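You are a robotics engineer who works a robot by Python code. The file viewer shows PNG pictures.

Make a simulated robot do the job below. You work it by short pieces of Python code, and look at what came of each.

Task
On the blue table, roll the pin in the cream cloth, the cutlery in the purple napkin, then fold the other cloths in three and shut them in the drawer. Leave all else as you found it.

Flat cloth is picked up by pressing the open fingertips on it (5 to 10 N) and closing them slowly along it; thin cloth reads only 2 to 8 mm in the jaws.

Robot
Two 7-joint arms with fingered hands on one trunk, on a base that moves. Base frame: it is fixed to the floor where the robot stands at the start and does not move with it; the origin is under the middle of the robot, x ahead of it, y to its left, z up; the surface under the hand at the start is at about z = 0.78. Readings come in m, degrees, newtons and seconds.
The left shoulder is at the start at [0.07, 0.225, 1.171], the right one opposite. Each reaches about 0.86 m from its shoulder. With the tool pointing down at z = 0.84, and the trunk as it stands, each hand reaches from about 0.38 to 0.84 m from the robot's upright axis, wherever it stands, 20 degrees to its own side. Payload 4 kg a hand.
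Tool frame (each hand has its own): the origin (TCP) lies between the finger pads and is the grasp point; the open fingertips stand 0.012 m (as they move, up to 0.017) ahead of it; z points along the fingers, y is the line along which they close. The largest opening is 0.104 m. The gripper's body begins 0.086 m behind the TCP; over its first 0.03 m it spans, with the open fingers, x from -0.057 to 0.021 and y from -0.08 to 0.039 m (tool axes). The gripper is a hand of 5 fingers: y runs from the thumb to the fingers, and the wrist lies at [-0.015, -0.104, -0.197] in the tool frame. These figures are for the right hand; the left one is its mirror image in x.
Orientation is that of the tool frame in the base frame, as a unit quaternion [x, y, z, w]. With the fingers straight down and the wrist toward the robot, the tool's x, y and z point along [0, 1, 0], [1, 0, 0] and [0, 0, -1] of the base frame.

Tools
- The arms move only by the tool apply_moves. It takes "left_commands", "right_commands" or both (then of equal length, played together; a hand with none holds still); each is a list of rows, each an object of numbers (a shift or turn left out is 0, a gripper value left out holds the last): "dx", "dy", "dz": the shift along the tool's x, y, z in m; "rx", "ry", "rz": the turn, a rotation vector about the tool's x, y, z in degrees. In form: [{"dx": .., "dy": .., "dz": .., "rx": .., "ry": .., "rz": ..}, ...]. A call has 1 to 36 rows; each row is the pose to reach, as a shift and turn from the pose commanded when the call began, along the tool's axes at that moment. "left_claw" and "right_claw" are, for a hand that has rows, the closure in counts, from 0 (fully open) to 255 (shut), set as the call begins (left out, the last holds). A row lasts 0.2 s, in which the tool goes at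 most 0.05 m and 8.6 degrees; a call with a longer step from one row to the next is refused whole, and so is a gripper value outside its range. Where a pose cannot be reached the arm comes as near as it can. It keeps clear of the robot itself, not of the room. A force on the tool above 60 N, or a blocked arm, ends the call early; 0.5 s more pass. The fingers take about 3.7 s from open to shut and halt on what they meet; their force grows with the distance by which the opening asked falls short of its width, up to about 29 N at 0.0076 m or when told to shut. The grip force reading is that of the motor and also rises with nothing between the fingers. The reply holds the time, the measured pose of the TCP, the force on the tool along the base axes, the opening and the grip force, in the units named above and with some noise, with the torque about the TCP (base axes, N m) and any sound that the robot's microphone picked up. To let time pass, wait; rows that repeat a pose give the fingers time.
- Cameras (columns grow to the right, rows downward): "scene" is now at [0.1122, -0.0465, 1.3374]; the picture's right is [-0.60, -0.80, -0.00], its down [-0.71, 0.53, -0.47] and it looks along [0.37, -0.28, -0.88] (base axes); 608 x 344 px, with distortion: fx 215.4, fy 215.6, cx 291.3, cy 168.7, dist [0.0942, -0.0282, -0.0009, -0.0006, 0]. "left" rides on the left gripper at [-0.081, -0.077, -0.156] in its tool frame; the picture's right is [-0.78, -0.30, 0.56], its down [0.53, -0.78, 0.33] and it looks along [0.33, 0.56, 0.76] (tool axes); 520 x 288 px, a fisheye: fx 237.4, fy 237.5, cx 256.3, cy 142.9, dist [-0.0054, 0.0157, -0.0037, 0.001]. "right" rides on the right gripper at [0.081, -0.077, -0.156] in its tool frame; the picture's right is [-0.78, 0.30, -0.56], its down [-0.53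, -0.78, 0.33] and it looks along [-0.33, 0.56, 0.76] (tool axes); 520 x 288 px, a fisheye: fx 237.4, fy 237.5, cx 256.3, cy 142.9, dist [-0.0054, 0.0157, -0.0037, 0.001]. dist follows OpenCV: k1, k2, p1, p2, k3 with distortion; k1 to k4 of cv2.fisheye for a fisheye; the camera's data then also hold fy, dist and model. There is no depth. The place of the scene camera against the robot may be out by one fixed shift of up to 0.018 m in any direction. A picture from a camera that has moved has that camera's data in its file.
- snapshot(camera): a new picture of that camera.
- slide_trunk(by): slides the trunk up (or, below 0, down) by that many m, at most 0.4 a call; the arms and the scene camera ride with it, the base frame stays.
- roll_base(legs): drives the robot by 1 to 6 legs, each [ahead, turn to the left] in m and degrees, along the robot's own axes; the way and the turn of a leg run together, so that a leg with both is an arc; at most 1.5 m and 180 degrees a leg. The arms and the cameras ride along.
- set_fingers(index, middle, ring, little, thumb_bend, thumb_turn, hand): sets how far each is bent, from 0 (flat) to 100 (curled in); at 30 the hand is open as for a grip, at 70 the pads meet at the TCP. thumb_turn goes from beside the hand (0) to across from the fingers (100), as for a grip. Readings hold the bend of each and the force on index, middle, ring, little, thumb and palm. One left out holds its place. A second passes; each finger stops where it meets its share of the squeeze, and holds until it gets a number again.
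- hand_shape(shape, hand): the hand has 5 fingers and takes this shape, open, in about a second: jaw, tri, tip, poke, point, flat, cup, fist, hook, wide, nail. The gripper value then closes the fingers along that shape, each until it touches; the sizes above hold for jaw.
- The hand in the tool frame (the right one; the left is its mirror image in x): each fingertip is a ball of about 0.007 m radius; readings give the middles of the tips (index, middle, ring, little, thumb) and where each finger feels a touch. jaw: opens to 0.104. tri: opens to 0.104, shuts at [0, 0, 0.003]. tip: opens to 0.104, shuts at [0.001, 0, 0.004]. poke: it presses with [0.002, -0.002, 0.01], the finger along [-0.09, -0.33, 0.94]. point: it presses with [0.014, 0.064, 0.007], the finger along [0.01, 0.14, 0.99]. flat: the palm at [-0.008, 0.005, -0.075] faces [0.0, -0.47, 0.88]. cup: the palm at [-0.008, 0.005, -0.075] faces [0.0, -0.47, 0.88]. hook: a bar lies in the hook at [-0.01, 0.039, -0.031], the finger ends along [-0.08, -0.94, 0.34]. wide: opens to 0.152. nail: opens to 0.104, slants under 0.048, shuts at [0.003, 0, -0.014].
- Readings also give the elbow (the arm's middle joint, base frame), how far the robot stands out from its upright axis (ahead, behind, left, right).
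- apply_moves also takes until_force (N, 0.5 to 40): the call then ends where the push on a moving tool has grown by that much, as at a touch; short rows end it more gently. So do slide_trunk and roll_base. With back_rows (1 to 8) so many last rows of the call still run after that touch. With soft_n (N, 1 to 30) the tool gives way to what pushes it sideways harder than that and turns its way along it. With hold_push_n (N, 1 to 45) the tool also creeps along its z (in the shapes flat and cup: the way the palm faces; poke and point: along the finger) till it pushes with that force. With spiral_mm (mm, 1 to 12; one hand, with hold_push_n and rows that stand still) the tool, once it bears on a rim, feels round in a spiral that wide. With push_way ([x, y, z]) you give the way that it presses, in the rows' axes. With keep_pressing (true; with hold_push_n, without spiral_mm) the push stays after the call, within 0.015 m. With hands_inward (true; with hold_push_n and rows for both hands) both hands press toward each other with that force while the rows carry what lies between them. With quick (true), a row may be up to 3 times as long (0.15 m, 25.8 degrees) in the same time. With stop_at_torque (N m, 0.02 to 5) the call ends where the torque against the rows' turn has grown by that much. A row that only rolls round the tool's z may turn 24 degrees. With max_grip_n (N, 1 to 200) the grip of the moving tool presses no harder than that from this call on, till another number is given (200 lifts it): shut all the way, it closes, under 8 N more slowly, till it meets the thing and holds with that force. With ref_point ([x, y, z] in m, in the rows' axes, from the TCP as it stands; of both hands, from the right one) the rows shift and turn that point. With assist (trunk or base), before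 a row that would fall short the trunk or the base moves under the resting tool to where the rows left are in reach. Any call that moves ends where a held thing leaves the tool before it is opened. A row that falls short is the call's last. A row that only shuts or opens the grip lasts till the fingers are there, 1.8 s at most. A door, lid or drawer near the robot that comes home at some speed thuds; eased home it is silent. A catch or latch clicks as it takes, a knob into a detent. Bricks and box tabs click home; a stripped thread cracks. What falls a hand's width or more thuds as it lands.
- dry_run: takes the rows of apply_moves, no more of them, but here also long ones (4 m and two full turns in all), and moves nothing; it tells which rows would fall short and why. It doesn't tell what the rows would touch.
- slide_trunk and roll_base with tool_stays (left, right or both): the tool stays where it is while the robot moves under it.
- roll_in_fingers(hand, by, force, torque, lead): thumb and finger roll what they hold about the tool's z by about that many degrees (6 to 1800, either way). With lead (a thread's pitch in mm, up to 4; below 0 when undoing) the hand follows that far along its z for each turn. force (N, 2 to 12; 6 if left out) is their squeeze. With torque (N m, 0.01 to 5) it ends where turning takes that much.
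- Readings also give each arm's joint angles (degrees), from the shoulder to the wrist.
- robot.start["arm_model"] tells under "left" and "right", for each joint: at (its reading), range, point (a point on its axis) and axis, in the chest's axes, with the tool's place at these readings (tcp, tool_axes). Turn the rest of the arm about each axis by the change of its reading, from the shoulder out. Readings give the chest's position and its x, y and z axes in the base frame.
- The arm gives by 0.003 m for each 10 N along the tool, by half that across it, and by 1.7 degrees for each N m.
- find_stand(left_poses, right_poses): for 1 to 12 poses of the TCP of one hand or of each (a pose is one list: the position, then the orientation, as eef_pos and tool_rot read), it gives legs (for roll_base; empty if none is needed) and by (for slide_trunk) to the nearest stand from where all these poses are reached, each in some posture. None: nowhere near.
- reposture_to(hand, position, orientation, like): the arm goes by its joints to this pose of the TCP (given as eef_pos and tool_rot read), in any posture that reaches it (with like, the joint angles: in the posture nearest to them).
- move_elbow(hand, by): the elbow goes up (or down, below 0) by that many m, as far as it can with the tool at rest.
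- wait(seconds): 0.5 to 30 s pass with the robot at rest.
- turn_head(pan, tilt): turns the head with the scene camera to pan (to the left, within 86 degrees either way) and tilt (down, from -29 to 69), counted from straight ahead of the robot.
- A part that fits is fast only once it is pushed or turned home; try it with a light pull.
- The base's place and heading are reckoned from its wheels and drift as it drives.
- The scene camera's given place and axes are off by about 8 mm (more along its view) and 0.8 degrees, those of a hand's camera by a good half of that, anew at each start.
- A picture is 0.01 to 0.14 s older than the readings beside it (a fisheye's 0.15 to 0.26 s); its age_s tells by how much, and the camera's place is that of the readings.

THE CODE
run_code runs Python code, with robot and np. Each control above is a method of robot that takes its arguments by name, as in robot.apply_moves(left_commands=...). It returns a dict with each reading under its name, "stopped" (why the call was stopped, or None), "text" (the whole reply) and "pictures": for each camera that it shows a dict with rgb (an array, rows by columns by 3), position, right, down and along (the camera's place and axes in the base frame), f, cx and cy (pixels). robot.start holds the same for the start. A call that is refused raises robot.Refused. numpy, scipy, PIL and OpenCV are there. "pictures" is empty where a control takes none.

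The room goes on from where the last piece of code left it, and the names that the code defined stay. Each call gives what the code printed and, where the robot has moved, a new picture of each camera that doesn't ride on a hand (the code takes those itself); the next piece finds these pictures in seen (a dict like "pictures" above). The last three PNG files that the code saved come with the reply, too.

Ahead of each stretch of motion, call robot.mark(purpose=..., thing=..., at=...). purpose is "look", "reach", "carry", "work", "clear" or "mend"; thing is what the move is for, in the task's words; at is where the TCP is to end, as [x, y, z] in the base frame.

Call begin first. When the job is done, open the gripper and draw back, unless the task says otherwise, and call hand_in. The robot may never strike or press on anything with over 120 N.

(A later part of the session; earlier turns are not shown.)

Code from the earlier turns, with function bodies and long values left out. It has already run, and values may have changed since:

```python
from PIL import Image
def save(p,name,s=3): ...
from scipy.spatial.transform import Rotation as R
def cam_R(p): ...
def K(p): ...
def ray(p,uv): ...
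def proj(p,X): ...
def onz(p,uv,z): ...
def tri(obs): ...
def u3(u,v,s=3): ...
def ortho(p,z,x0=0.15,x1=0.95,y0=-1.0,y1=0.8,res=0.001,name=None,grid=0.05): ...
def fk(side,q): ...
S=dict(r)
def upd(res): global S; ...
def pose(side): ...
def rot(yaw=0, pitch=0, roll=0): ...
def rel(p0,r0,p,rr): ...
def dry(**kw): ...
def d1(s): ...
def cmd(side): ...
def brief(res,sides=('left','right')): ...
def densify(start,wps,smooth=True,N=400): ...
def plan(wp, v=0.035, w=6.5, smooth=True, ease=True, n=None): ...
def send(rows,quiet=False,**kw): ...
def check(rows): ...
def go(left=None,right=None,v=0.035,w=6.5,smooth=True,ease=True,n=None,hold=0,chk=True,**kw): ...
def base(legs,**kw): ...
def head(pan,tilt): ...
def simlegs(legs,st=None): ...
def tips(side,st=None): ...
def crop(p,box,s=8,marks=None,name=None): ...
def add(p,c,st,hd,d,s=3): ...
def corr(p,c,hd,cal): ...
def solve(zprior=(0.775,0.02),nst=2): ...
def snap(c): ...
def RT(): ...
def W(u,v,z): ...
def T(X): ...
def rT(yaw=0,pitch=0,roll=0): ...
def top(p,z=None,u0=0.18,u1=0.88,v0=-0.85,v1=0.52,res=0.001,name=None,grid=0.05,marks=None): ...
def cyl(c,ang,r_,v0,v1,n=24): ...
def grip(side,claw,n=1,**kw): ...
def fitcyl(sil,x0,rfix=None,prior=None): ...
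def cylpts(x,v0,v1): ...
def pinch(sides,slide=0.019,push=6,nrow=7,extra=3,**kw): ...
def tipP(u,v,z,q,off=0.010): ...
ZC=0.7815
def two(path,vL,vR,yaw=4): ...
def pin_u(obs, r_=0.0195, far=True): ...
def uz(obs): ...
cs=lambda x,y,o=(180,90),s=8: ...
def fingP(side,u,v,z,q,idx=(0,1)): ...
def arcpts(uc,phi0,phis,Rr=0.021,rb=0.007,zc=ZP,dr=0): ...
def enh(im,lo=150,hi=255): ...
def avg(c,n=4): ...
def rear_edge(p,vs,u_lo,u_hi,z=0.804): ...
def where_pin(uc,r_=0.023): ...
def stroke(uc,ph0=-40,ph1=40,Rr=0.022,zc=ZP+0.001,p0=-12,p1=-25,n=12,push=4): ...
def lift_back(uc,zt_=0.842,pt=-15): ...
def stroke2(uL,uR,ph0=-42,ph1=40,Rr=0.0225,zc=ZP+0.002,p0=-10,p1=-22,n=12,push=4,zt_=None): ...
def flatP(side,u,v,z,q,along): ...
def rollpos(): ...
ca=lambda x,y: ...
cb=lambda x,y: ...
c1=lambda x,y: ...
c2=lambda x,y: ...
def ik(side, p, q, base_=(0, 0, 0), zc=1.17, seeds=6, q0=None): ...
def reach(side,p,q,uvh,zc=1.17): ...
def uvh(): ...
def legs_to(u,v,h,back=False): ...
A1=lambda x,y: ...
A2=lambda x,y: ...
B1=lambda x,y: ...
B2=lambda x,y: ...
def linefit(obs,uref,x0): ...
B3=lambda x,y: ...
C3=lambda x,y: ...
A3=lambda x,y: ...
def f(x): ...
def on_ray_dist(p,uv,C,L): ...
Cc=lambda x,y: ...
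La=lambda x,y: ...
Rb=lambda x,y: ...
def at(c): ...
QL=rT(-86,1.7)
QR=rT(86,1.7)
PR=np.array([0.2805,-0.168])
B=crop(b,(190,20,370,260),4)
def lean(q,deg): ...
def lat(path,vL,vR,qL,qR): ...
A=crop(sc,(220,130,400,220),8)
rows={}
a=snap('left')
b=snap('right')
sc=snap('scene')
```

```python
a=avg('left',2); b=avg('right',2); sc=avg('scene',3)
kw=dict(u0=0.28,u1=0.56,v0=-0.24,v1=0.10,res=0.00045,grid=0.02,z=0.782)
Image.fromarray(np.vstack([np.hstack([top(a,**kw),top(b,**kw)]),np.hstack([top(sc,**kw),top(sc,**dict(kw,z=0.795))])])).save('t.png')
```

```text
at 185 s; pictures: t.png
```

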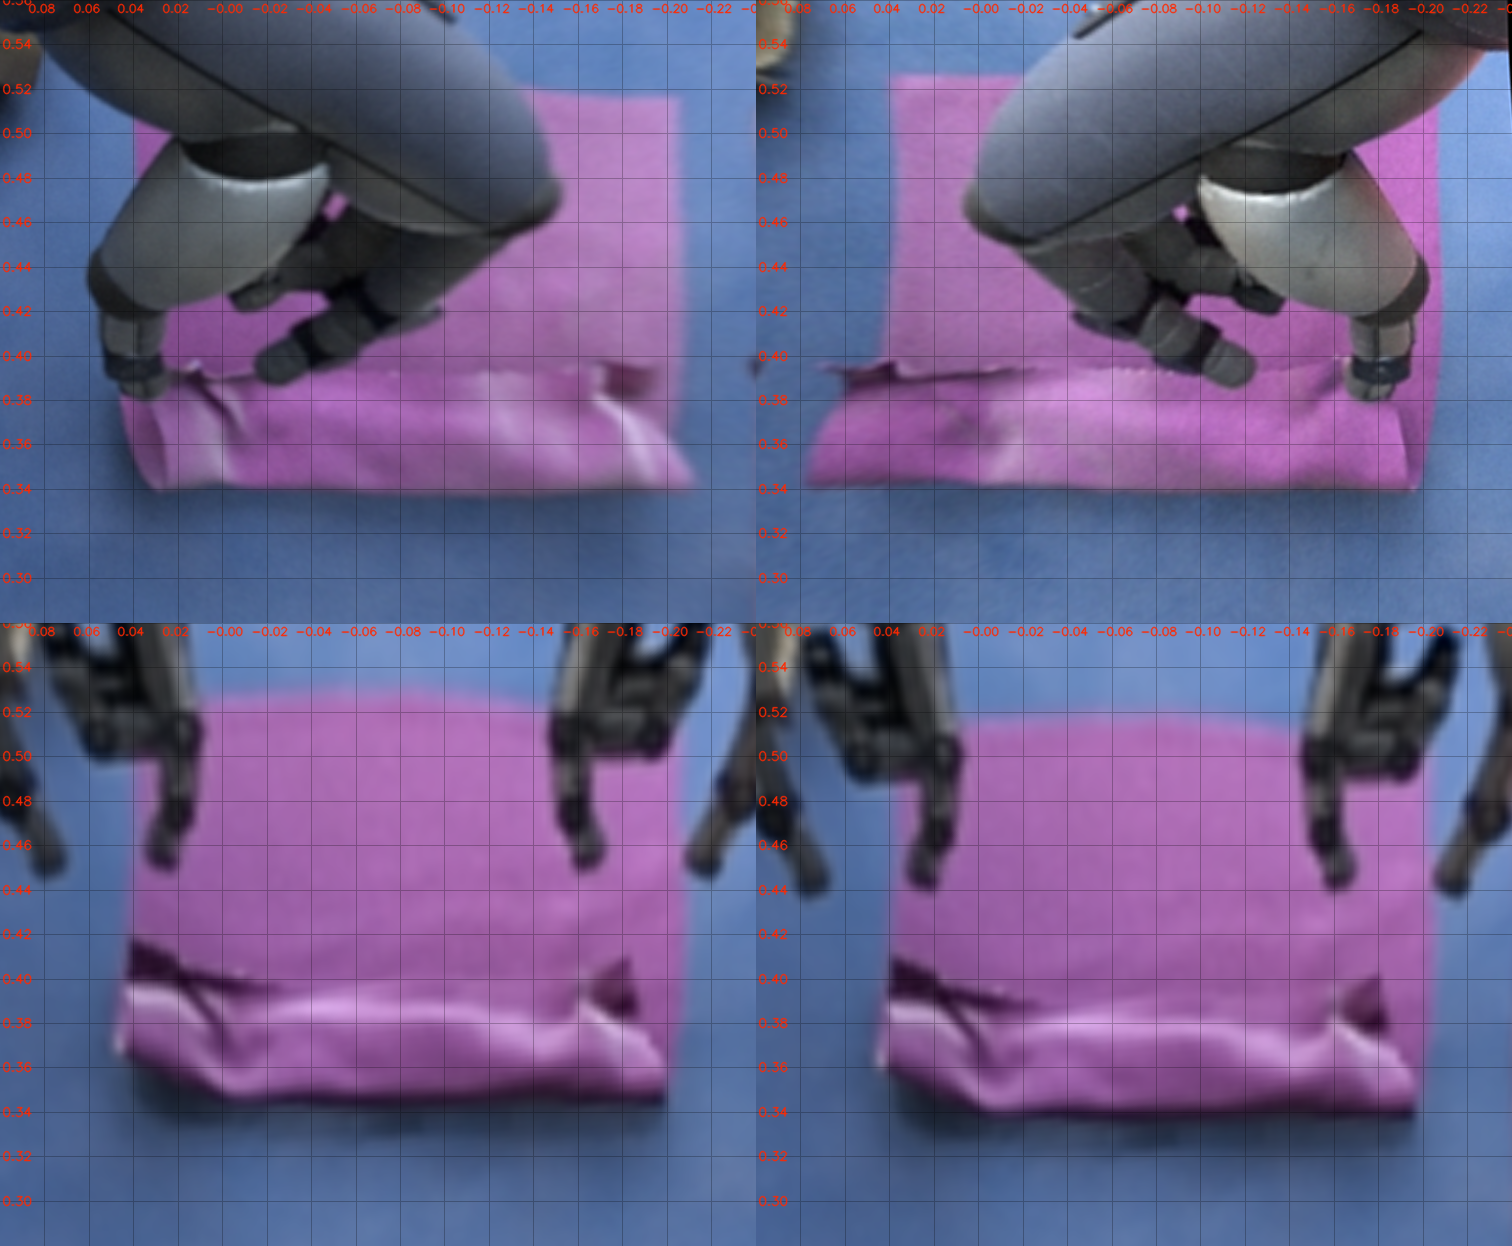

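```python
robot.mark(purpose='reach',thing='purple napkin',at=list(W(0.516,0.012,0.793)))
QL=rT(-87,1.0); QR=rT(90,1.0)
PL=np.array([0.516,0.012]); PR=np.array([0.509,-0.179])
go(left=[(W(0.49,0.012,0.845),lean(QL,10)),(W(*PL,0.808),QL)],right=[(W(0.485,-0.179,0.845),lean(QR,10)),(W(*PR,0.808),QR)],left_claw=180,right_claw=180,v=0.03)
a=avg('left',2); b=avg('right',2)
kw=dict(u0=0.44,u1=0.60,v0=-0.24,v1=0.12,res=0.0003,grid=0.01,z=0.781)
mk=[T(tips(s_))[i] for s_ in('left','right') for i in(0,4)]; print(mk)
Image.fromarray(np.vstack([top(a,marks=mk,**kw),top(b,marks=mk,**kw)])).save('t.png'); save(a,'l.png')
```

```text
t=186.8 stopped=None
 left pos=[0.5088, 0.0904, 0.8074] F=[-1.8, 0.0, 1.0] open=0.0304 grip=0.0 ff=[0.1, 0.0, 0.1, 0.0, 0.0, 0.1]
 right pos=[0.5305, -0.1014, 0.8069] F=[-0.1, -0.8, 0.9] open=0.0299 grip=0.0 ff=[0.0, 0.0, 0.0, 0.0, 0.0, 0.1]
 NOTE: left joints allow a turn about the tool's z of: [50.0, -210.0] | right joints allow a turn about the tool's z of: [230.0, -60.0]
[array([ 0.5178, -0.0101,  0.8036]), array([0.5156, 0.035 , 0.8043]), array([ 0.5091, -0.1583,  0.8036]), array([ 0.5085, -0.2042,  0.8037])]
at 187 s; pictures: scene, t.png, l.png
```

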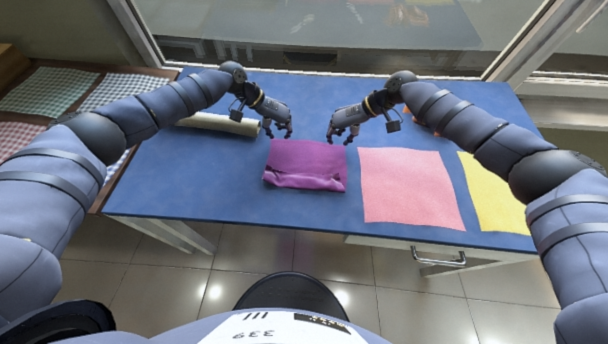

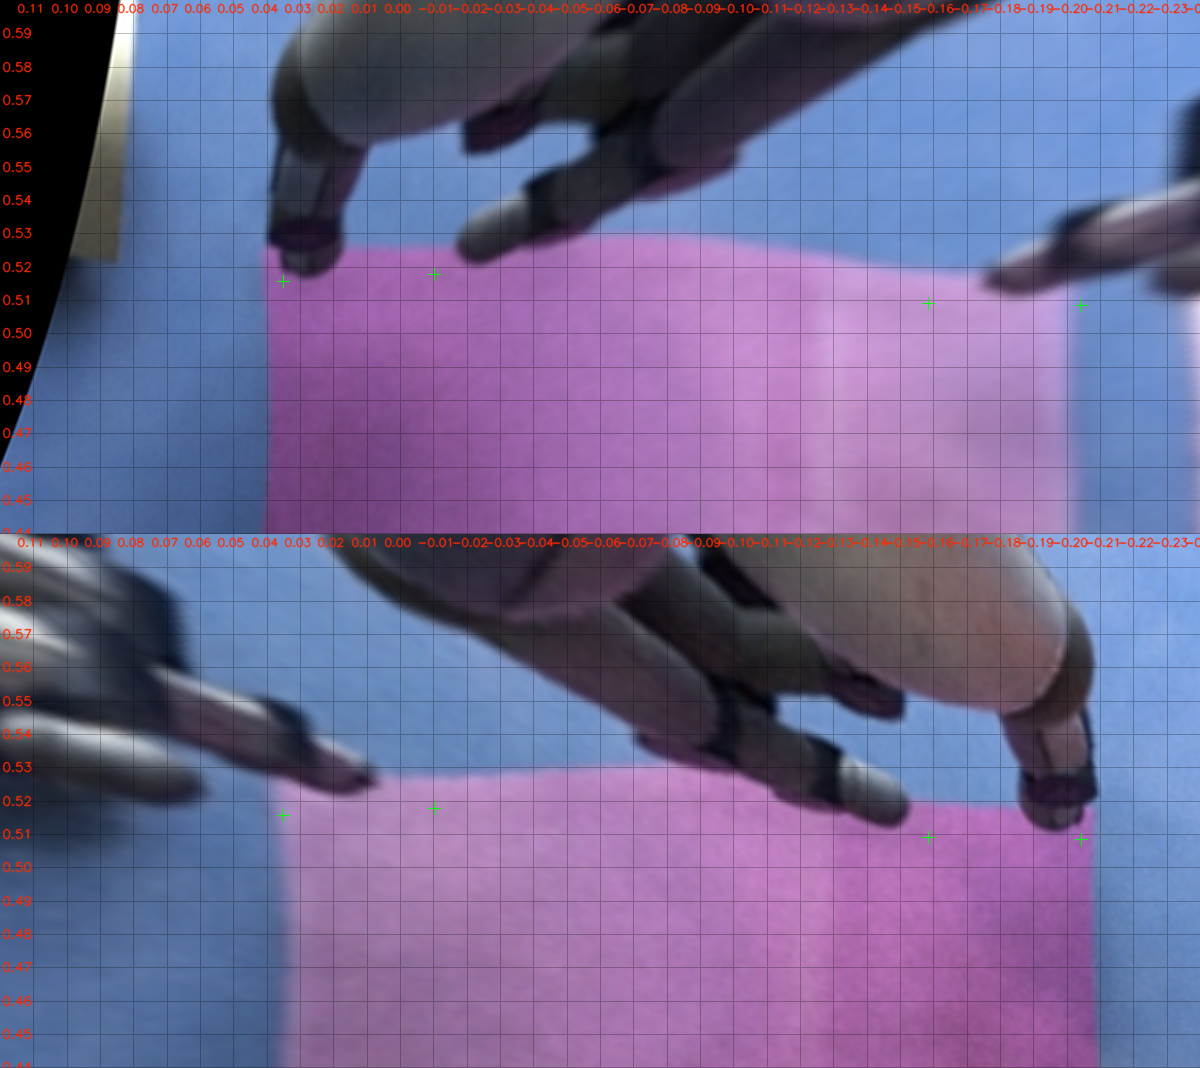

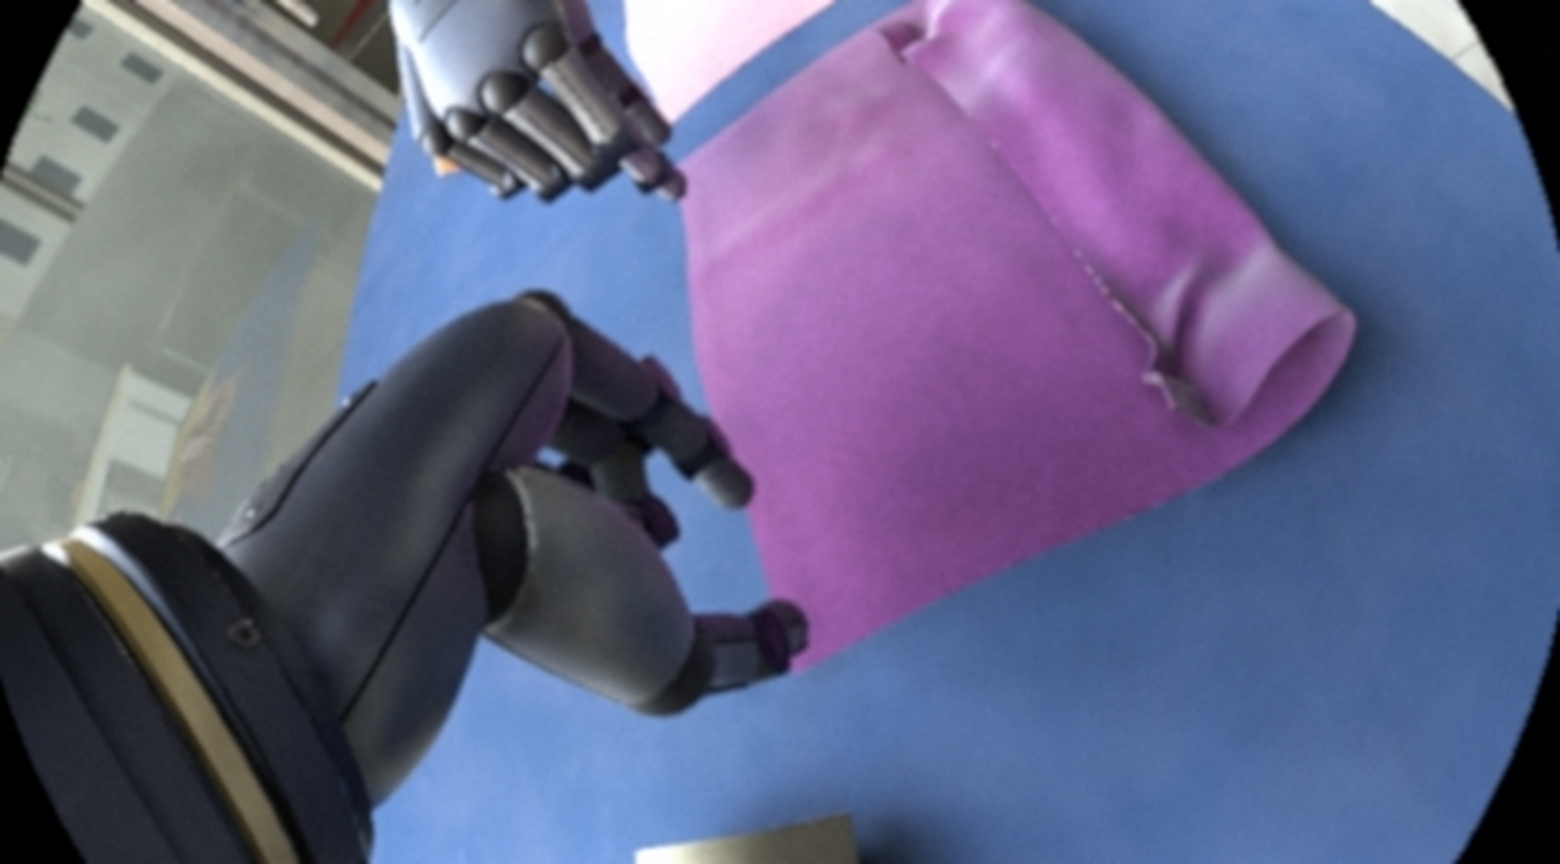

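```python
def press_pinch(P,Q,slide=0.013,push=6,z0=0.7935,grip_n=22,nrow=6):
    sides=list(P)
    zc=max(cmd(s_)[0][2] for s_ in sides); zs=np.linspace(zc,z0,max(2,int(np.ceil((zc-z0)/0.005))+1))[1:]
    send({s_:[(W(*P[s_],z),Q[s_]) for z in zs] for s_ in sides},quiet=True)
    send({s_:[(W(*P[s_],z0),Q[s_])]*4 for s_ in sides},hold_push_n=push)
    r=pinch(sides,slide=slide,nrow=nrow,extra=3,push=push,max_grip_n=grip_n)
    if r['stopped']: r=pinch(sides,slide=0.001,nrow=1,extra=3,push=push,max_grip_n=grip_n)
    return r
PR=np.array([0.5095,-0.177])
robot.mark(purpose='work',thing='purple napkin',at=list(W(0.31,0.0,0.80)))
press_pinch(dict(left=PL,right=PR),dict(left=QL,right=QR))
vL=T(S['left_eef_pos'])[1]; vR=T(S['right_eef_pos'])[1]; print(vL,vR)
pL,qL=cmd('left'); pR,qR=cmd('right')
go(left=[(pL+W(-0.004,0,0.025),qL)],right=[(pR+W(-0.004,0,0.025),qR)],v=0.01)
a=snap('left'); b=snap('right'); sc=snap('scene')
Image.fromarray(np.hstack([crop(a,(150,20,400,280),3),crop(b,(120,20,370,280),3)])).save('l.png')
```

```text
t=189.0 stopped=None
 left pos=[0.5087, 0.0905, 0.7922] F=[-0.6, 0.7, 5.6] open=0.0310 grip=0.1 ff=[0.0, 0.1, 0.1, 0.1, 2.1, 0.0]
 right pos=[0.5302, -0.0985, 0.7924] F=[0.2, -1.0, 6.1] open=0.0308 grip=0.0 ff=[0.0, 0.0, 0.0, 0.1, 1.0, 0.1]
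 NOTE: left joints allow a turn about the tool's z of: [50.0, -210.0] | right joints allow a turn about the tool's z of: [220.0, -50.0]
t=191.3 stopped=None
 left pos=[0.5108, 0.0777, 0.7924] F=[-2.4, 0.1, 5.5] open=0.0000 grip=21.6 ff=[0.0, 0.1, 0.1, 0.0, 5.3, 0.1]
 right pos=[0.528, -0.0861, 0.793] F=[0.4, -2.0, 4.9] open=0.0000 grip=22.6 ff=[0.1, 0.1, 0.0, 0.1, 1.6, 0.0]
 NOTE: left joints allow a turn about the tool's z of: [40.0, -200.0] | right joints allow a turn about the tool's z of: [220.0, -50.0]
-0.00045805197724486875 -0.16497503674475938
t=192.9 stopped=None
 left pos=[0.5073, 0.0773, 0.814] F=[-0.8, -0.4, -0.6] open=0.0000 grip=22.1 ff=[0.0, 0.0, 0.0, 0.0, 0.1, 0.1]
 right pos=[0.5249, -0.0868, 0.8142] F=[-0.3, -1.4, -0.7] open=0.0000 grip=21.5 ff=[0.1, 0.0, 0.0, 0.1, 0.0, 0.0]
 NOTE: left joints allow a turn about the tool's z of: [50.0, -210.0] | right joints allow a turn about the tool's z of: [230.0, -60.0]
at 193 s; pictures: scene, l.png
```

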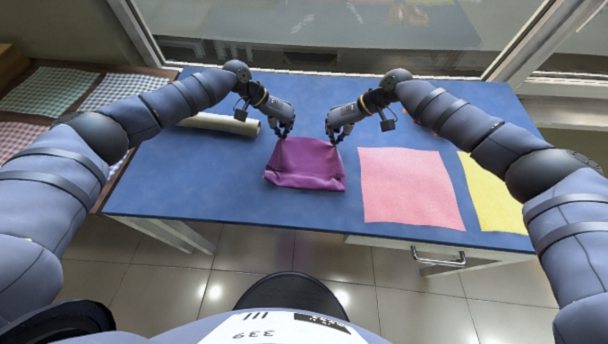

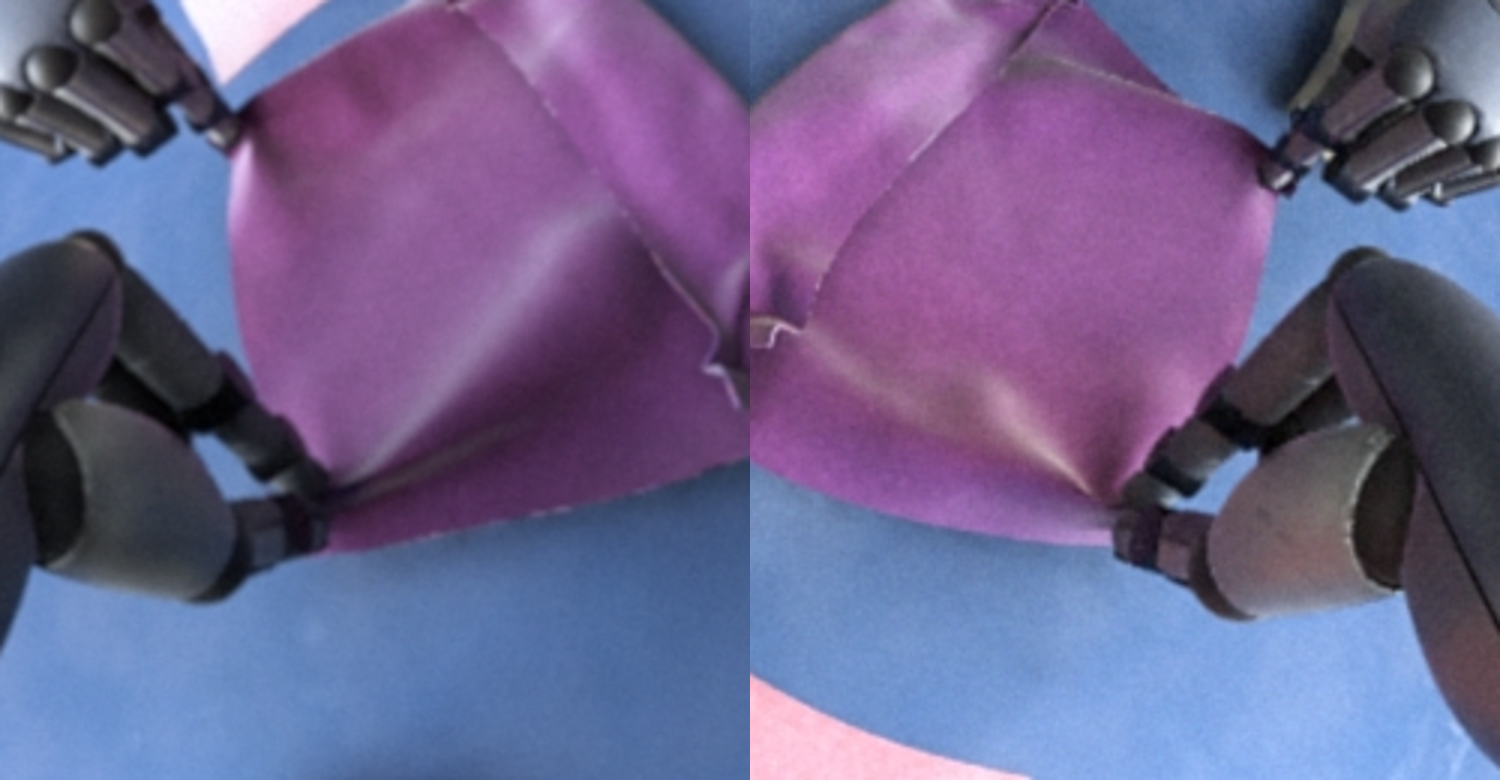

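```python
path=[(0.495,0.052,-4),(0.465,0.088,-9),(0.42,0.112,-15),(0.375,0.114,-20),(0.335,0.098,-25),(0.305,0.062,-30),(0.295,0.030,-33),(0.296,0.018,-34)]
w_=lambda i:min(1,(i+1)/3)
wp=dict(left=[tipP(u+0.003*(1-2*i/7),0.0+0.013*w_(i),ZC+h,lean(QL,l),0.008) for i,(u,h,l) in enumerate(path)],right=[tipP(u-0.003*(1-2*i/7),-0.165-0.007*w_(i),ZC+h,lean(QR,l),0.008) for i,(u,h,l) in enumerate(path)])
go(**wp,v=0.018,w=4)
print(S['left_elbow'],S['right_elbow'])
a=snap('left'); b=snap('right'); sc=snap('scene')
save(a,'l.png'); save(b,'r.png'); crop(sc,(220,140,400,250),8,None,'c.png');
```

```text
t=197.6 stopped=None
 left pos=[0.2828, 0.0536, 0.807] F=[2.0, -6.5, 1.4] open=0.0000 grip=22.1 ff=[0.1, 0.0, 0.1, 0.0, 0.0, 0.2]
 right pos=[0.3164, -0.1233, 0.806] F=[-1.6, 4.8, 0.2] open=0.0000 grip=22.1 ff=[0.1, 0.0, 0.0, 0.1, 0.0, 0.0]
 NOTE: left joints allow a turn about the tool's z of: [230.0, -150.0] | right joints allow a turn about the tool's z of: [140.0, -220.0]
[0.05, 0.433, 1.016] [0.192, -0.549, 1.03]
at 198 s; pictures: scene, l.png, r.png, c.png
```

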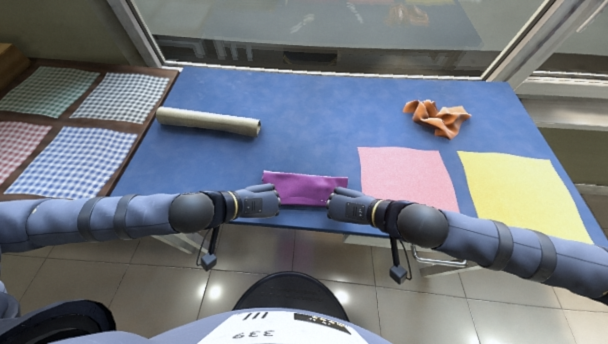

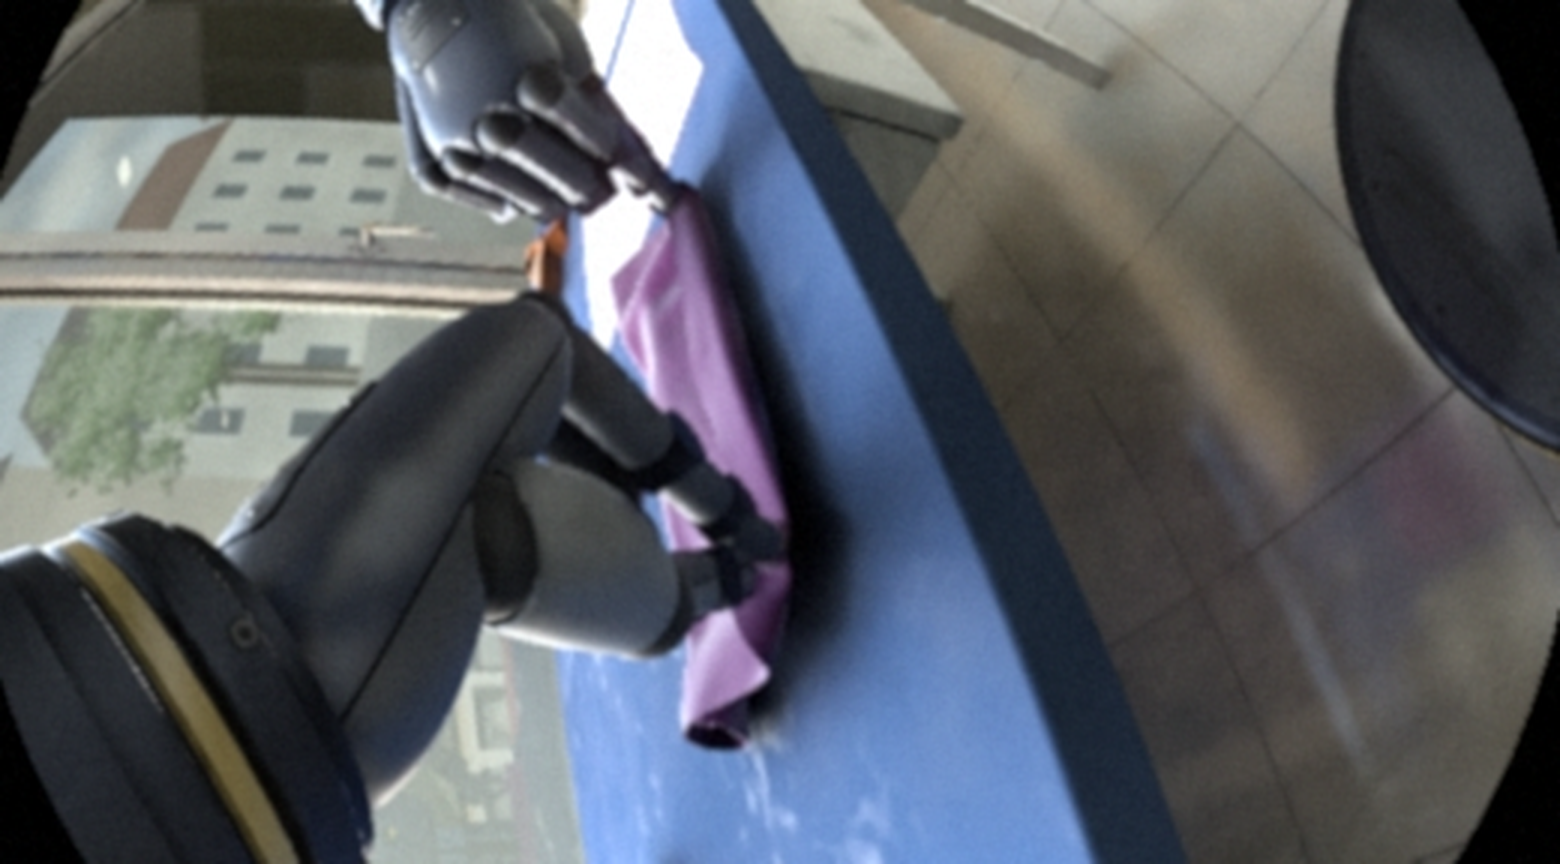

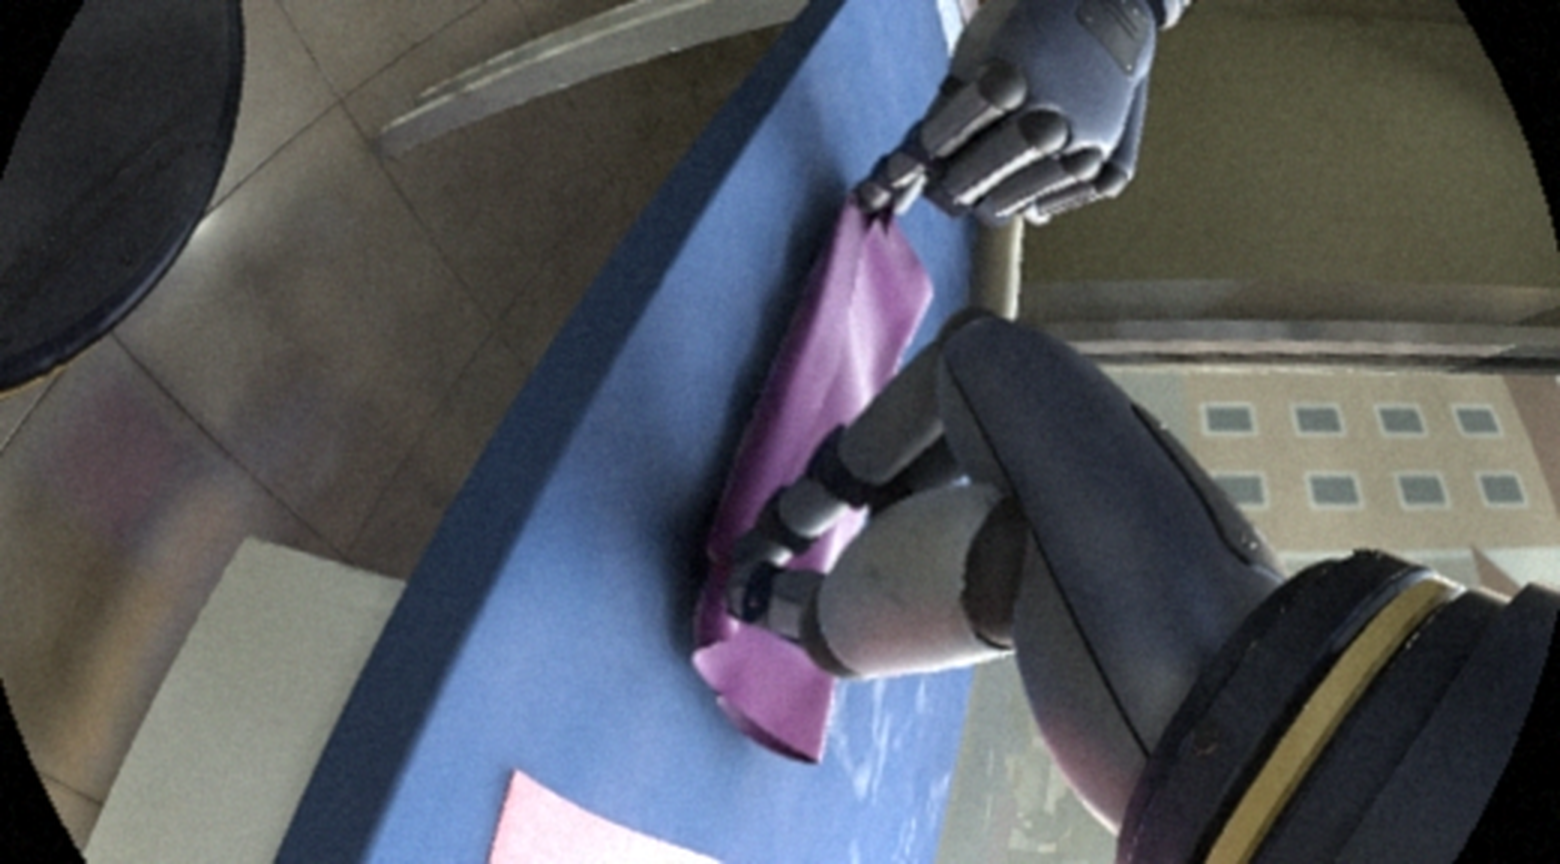

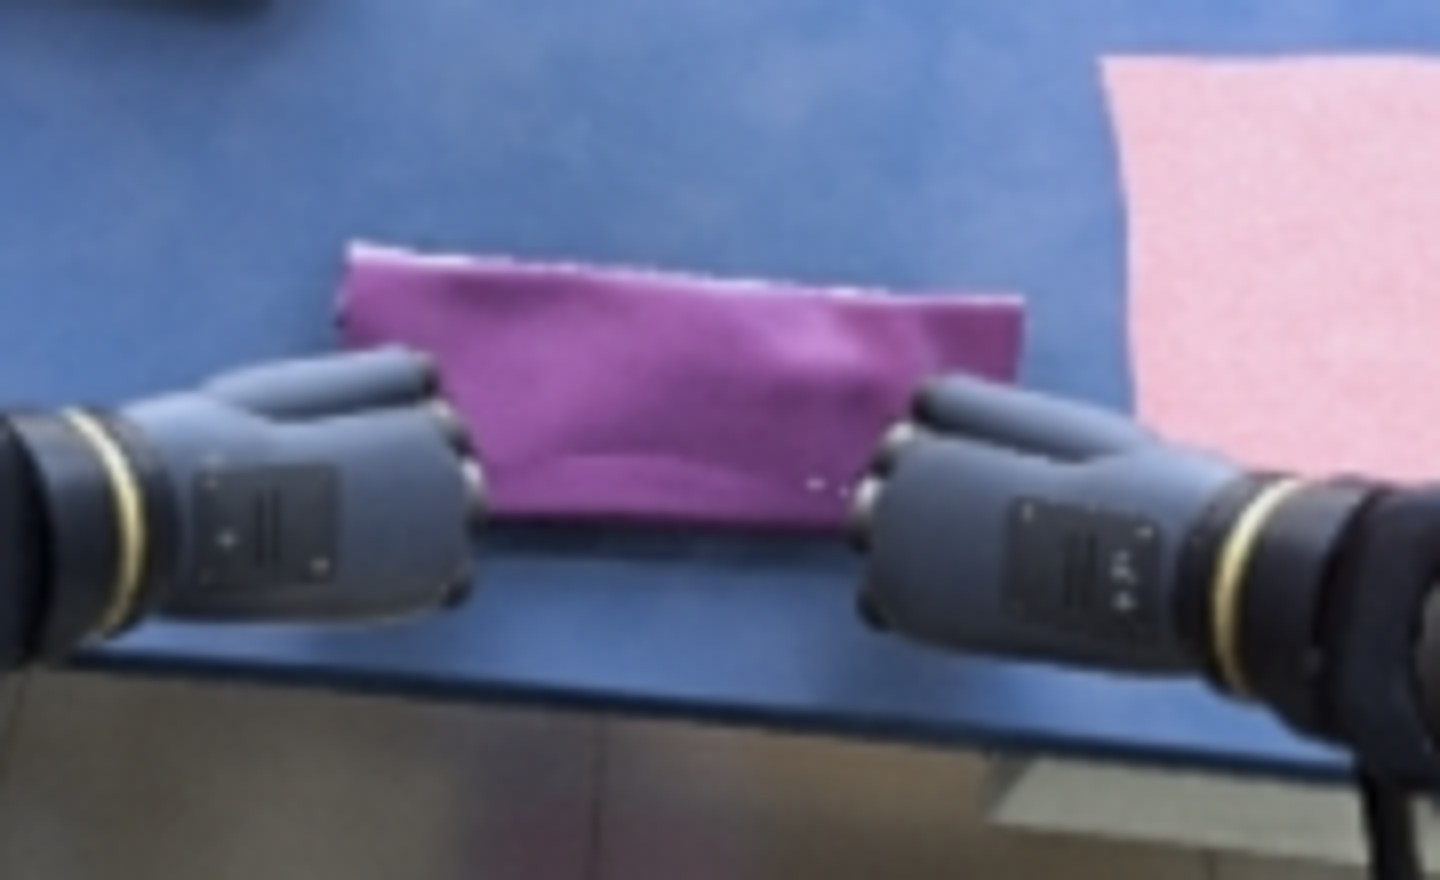

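```python
robot.mark(purpose='clear',thing='purple napkin',at=list(W(0.29,0.03,0.85)))
rows={}
for s_,v0,sg,q,du in(('left',0.013,1,QL,-0.003),('right',-0.172,-1,QR,0.003)):
    rows[s_]=[tipP(u+du,v0+sg*dv,ZC+h,lean(q,l),0.008) for u,dv,h,l in [(0.296,-0.002,0.017,-34),(0.295,0.0,0.017,-34),(0.293,0.004,0.017,-34),(0.290,0.008,0.019,-34),(0.286,0.012,0.026,-33),(0.283,0.018,0.04,-29),(0.286,0.028,0.058,-22),(0.295,0.04,0.07,-15),(0.30,0.045,0.075,-10)]]
send(rows,left_claw=185,right_claw=185)
a=avg('left',2); b=avg('right',2); sc=avg('scene',3)
save(a,'l.png'); save(b,'r.png')
kw=dict(u0=0.24,u1=0.44,v0=-0.24,v1=0.10,res=0.00045,grid=0.02,z=0.785)
Image.fromarray(np.vstack([np.hstack([top(a,**kw),top(b,**kw)]),np.hstack([top(sc,**kw),top(sc,**dict(kw,z=0.80))])])).save('t.png')
```

```text
t=200.0 stopped=None
 left pos=[0.2831, 0.1014, 0.8631] F=[-2.0, -0.8, 0.5] open=0.0304 grip=0.1 ff=[0.1, 0.0, 0.0, 0.1, 0.0, 0.0]
 right pos=[0.3319, -0.1701, 0.8624] F=[-0.7, -0.4, -0.9] open=0.0301 grip=0.0 ff=[0.1, 0.1, 0.1, 0.0, 0.1, 0.0]
 NOTE: left joints allow a turn about the tool's z of: [230.0, -40.0] | right joints allow a turn about the tool's z of: [50.0, -220.0]
at 200 s; pictures: scene, l.png, r.png, t.png
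```

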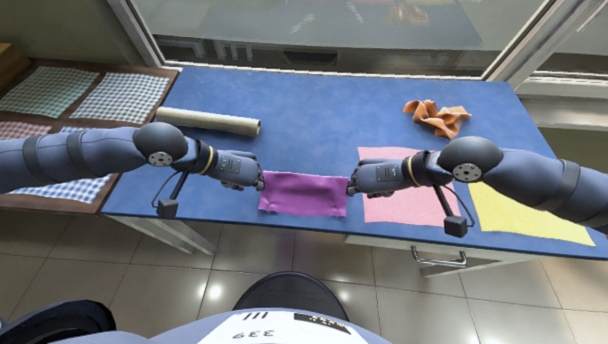

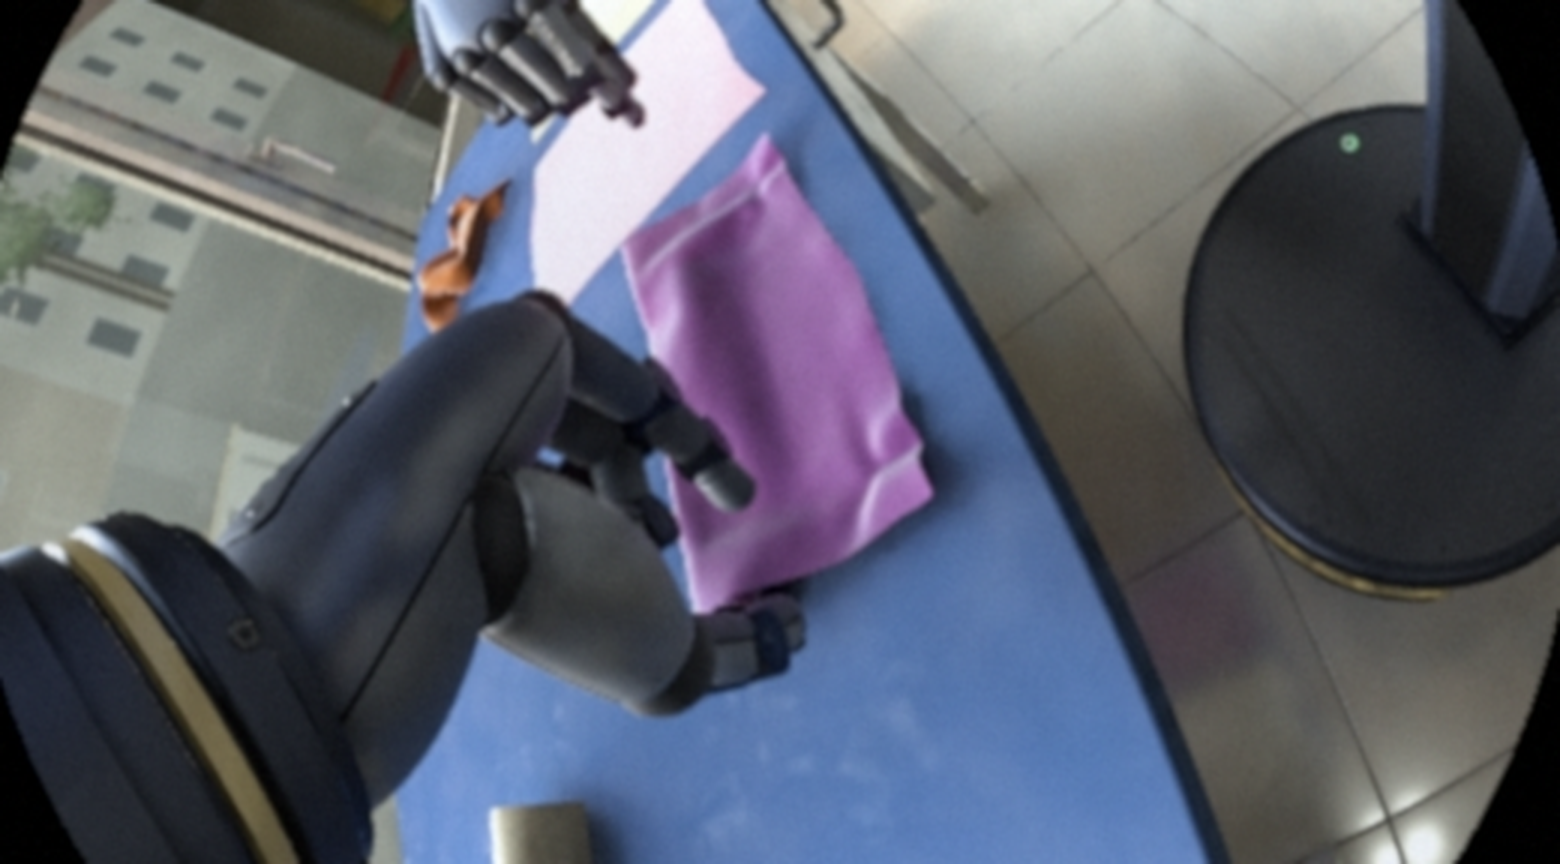

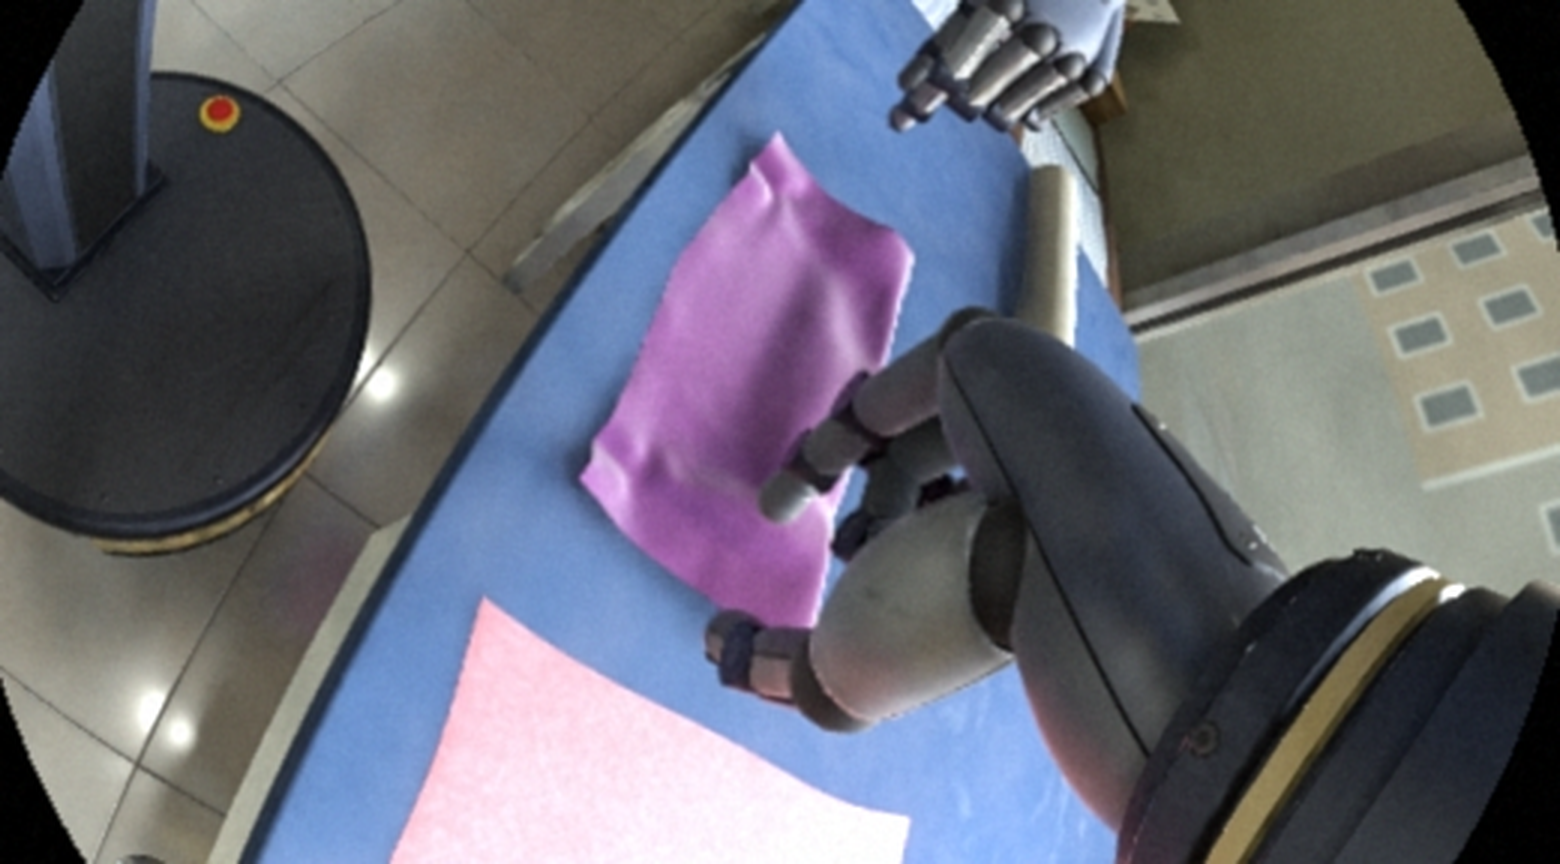

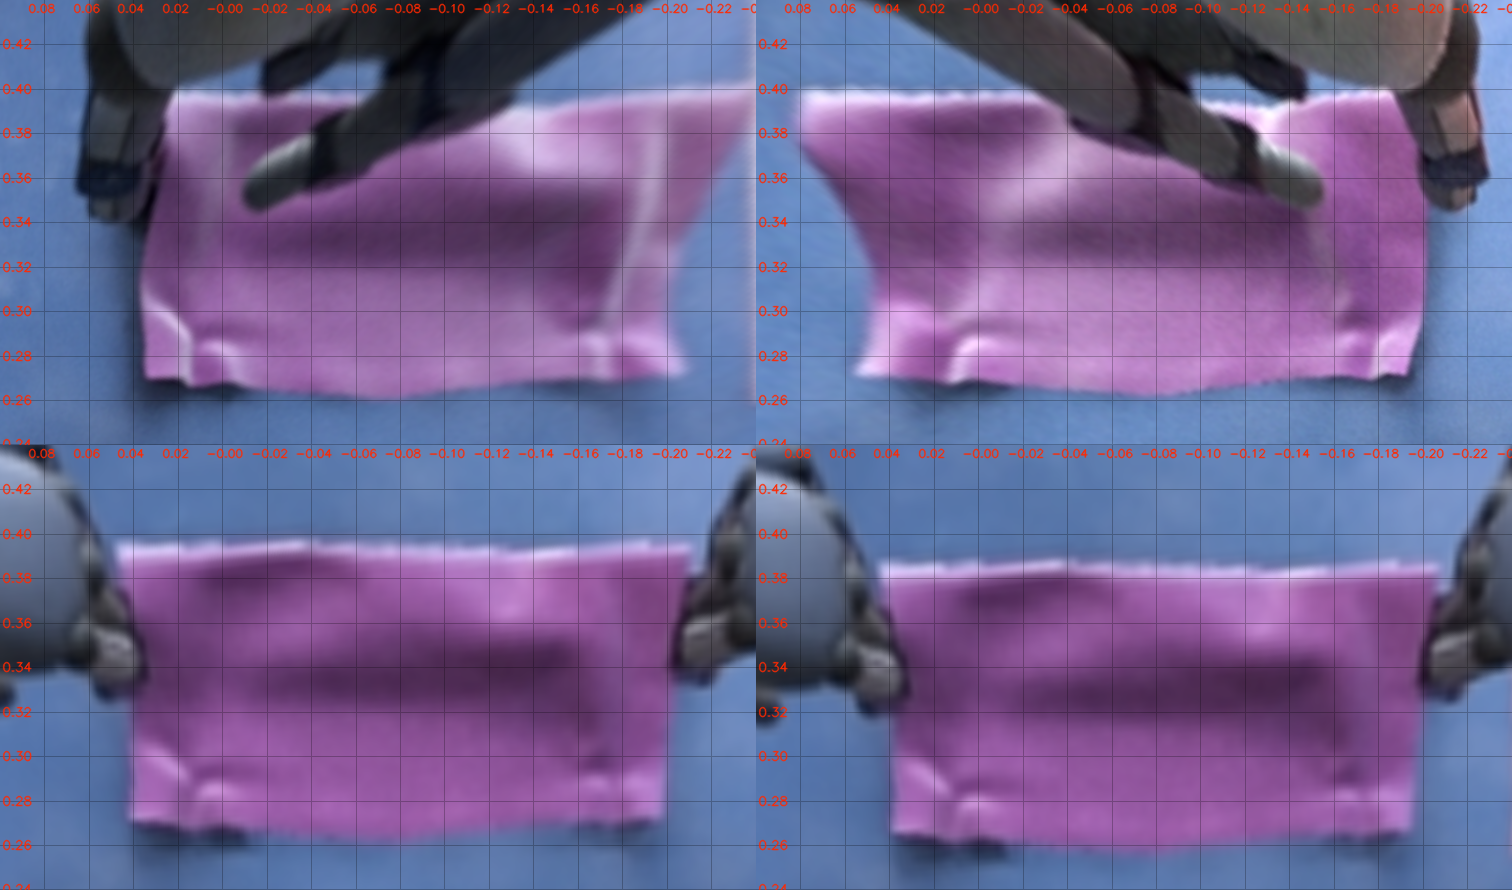

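```python
robot.mark(purpose='reach',thing='cutlery in the purple napkin',at=list(W(0.362,-0.066,0.794)))
upd(robot.hand_shape(shape='jaw',hand='right'))
QR=rT(0,1)
go(right=[(W(0.345,-0.14,0.85),rT(35,0)),(W(0.362,-0.066,0.822),QR)],left=[(W(0.31,0.11,0.86),lean(QL,-15)),(W(0.33,0.16,0.85),lean(QL,-20))],right_claw=100,v=0.03,w=6)
print(T(tips('right')),S['right_elbow'],S['right_joint angles'])
a=avg('left',2); b=avg('right',2); save(a,'l.png'); save(b,'r.png')
```

```text
t=204.8 stopped=None
 left pos=[0.3015, 0.208, 0.8477] F=[-0.5, -0.9, 1.3] open=0.0304 grip=0.0 ff=[0.1, 0.1, 0.1, 0.0, 0.1, 0.0]
 right pos=[0.3679, -0.0112, 0.8196] F=[0.6, -1.4, 1.1] open=0.0635 grip=0.1 ff=[0.1, 0.0, 0.0, 0.0, 0.0, 0.0]
 NOTE: left joints allow a turn about the tool's z of: [210.0, -10.0] | right joints allow a turn about the tool's z of: [20.0, -250.0]
[[ 0.4018 -0.0596  0.8152]
 [ 0.4011 -0.0785  0.8165]
 [ 0.4005 -0.0948  0.8203]
 [ 0.403  -0.1085  0.8322]
 [ 0.3233 -0.0662  0.8155]] [0.28, -0.346, 0.952] [45.6, 19.2, -76.5, 116.6, 12.1, -99.5, 78.9]
at 205 s; pictures: scene, l.png, r.png
```

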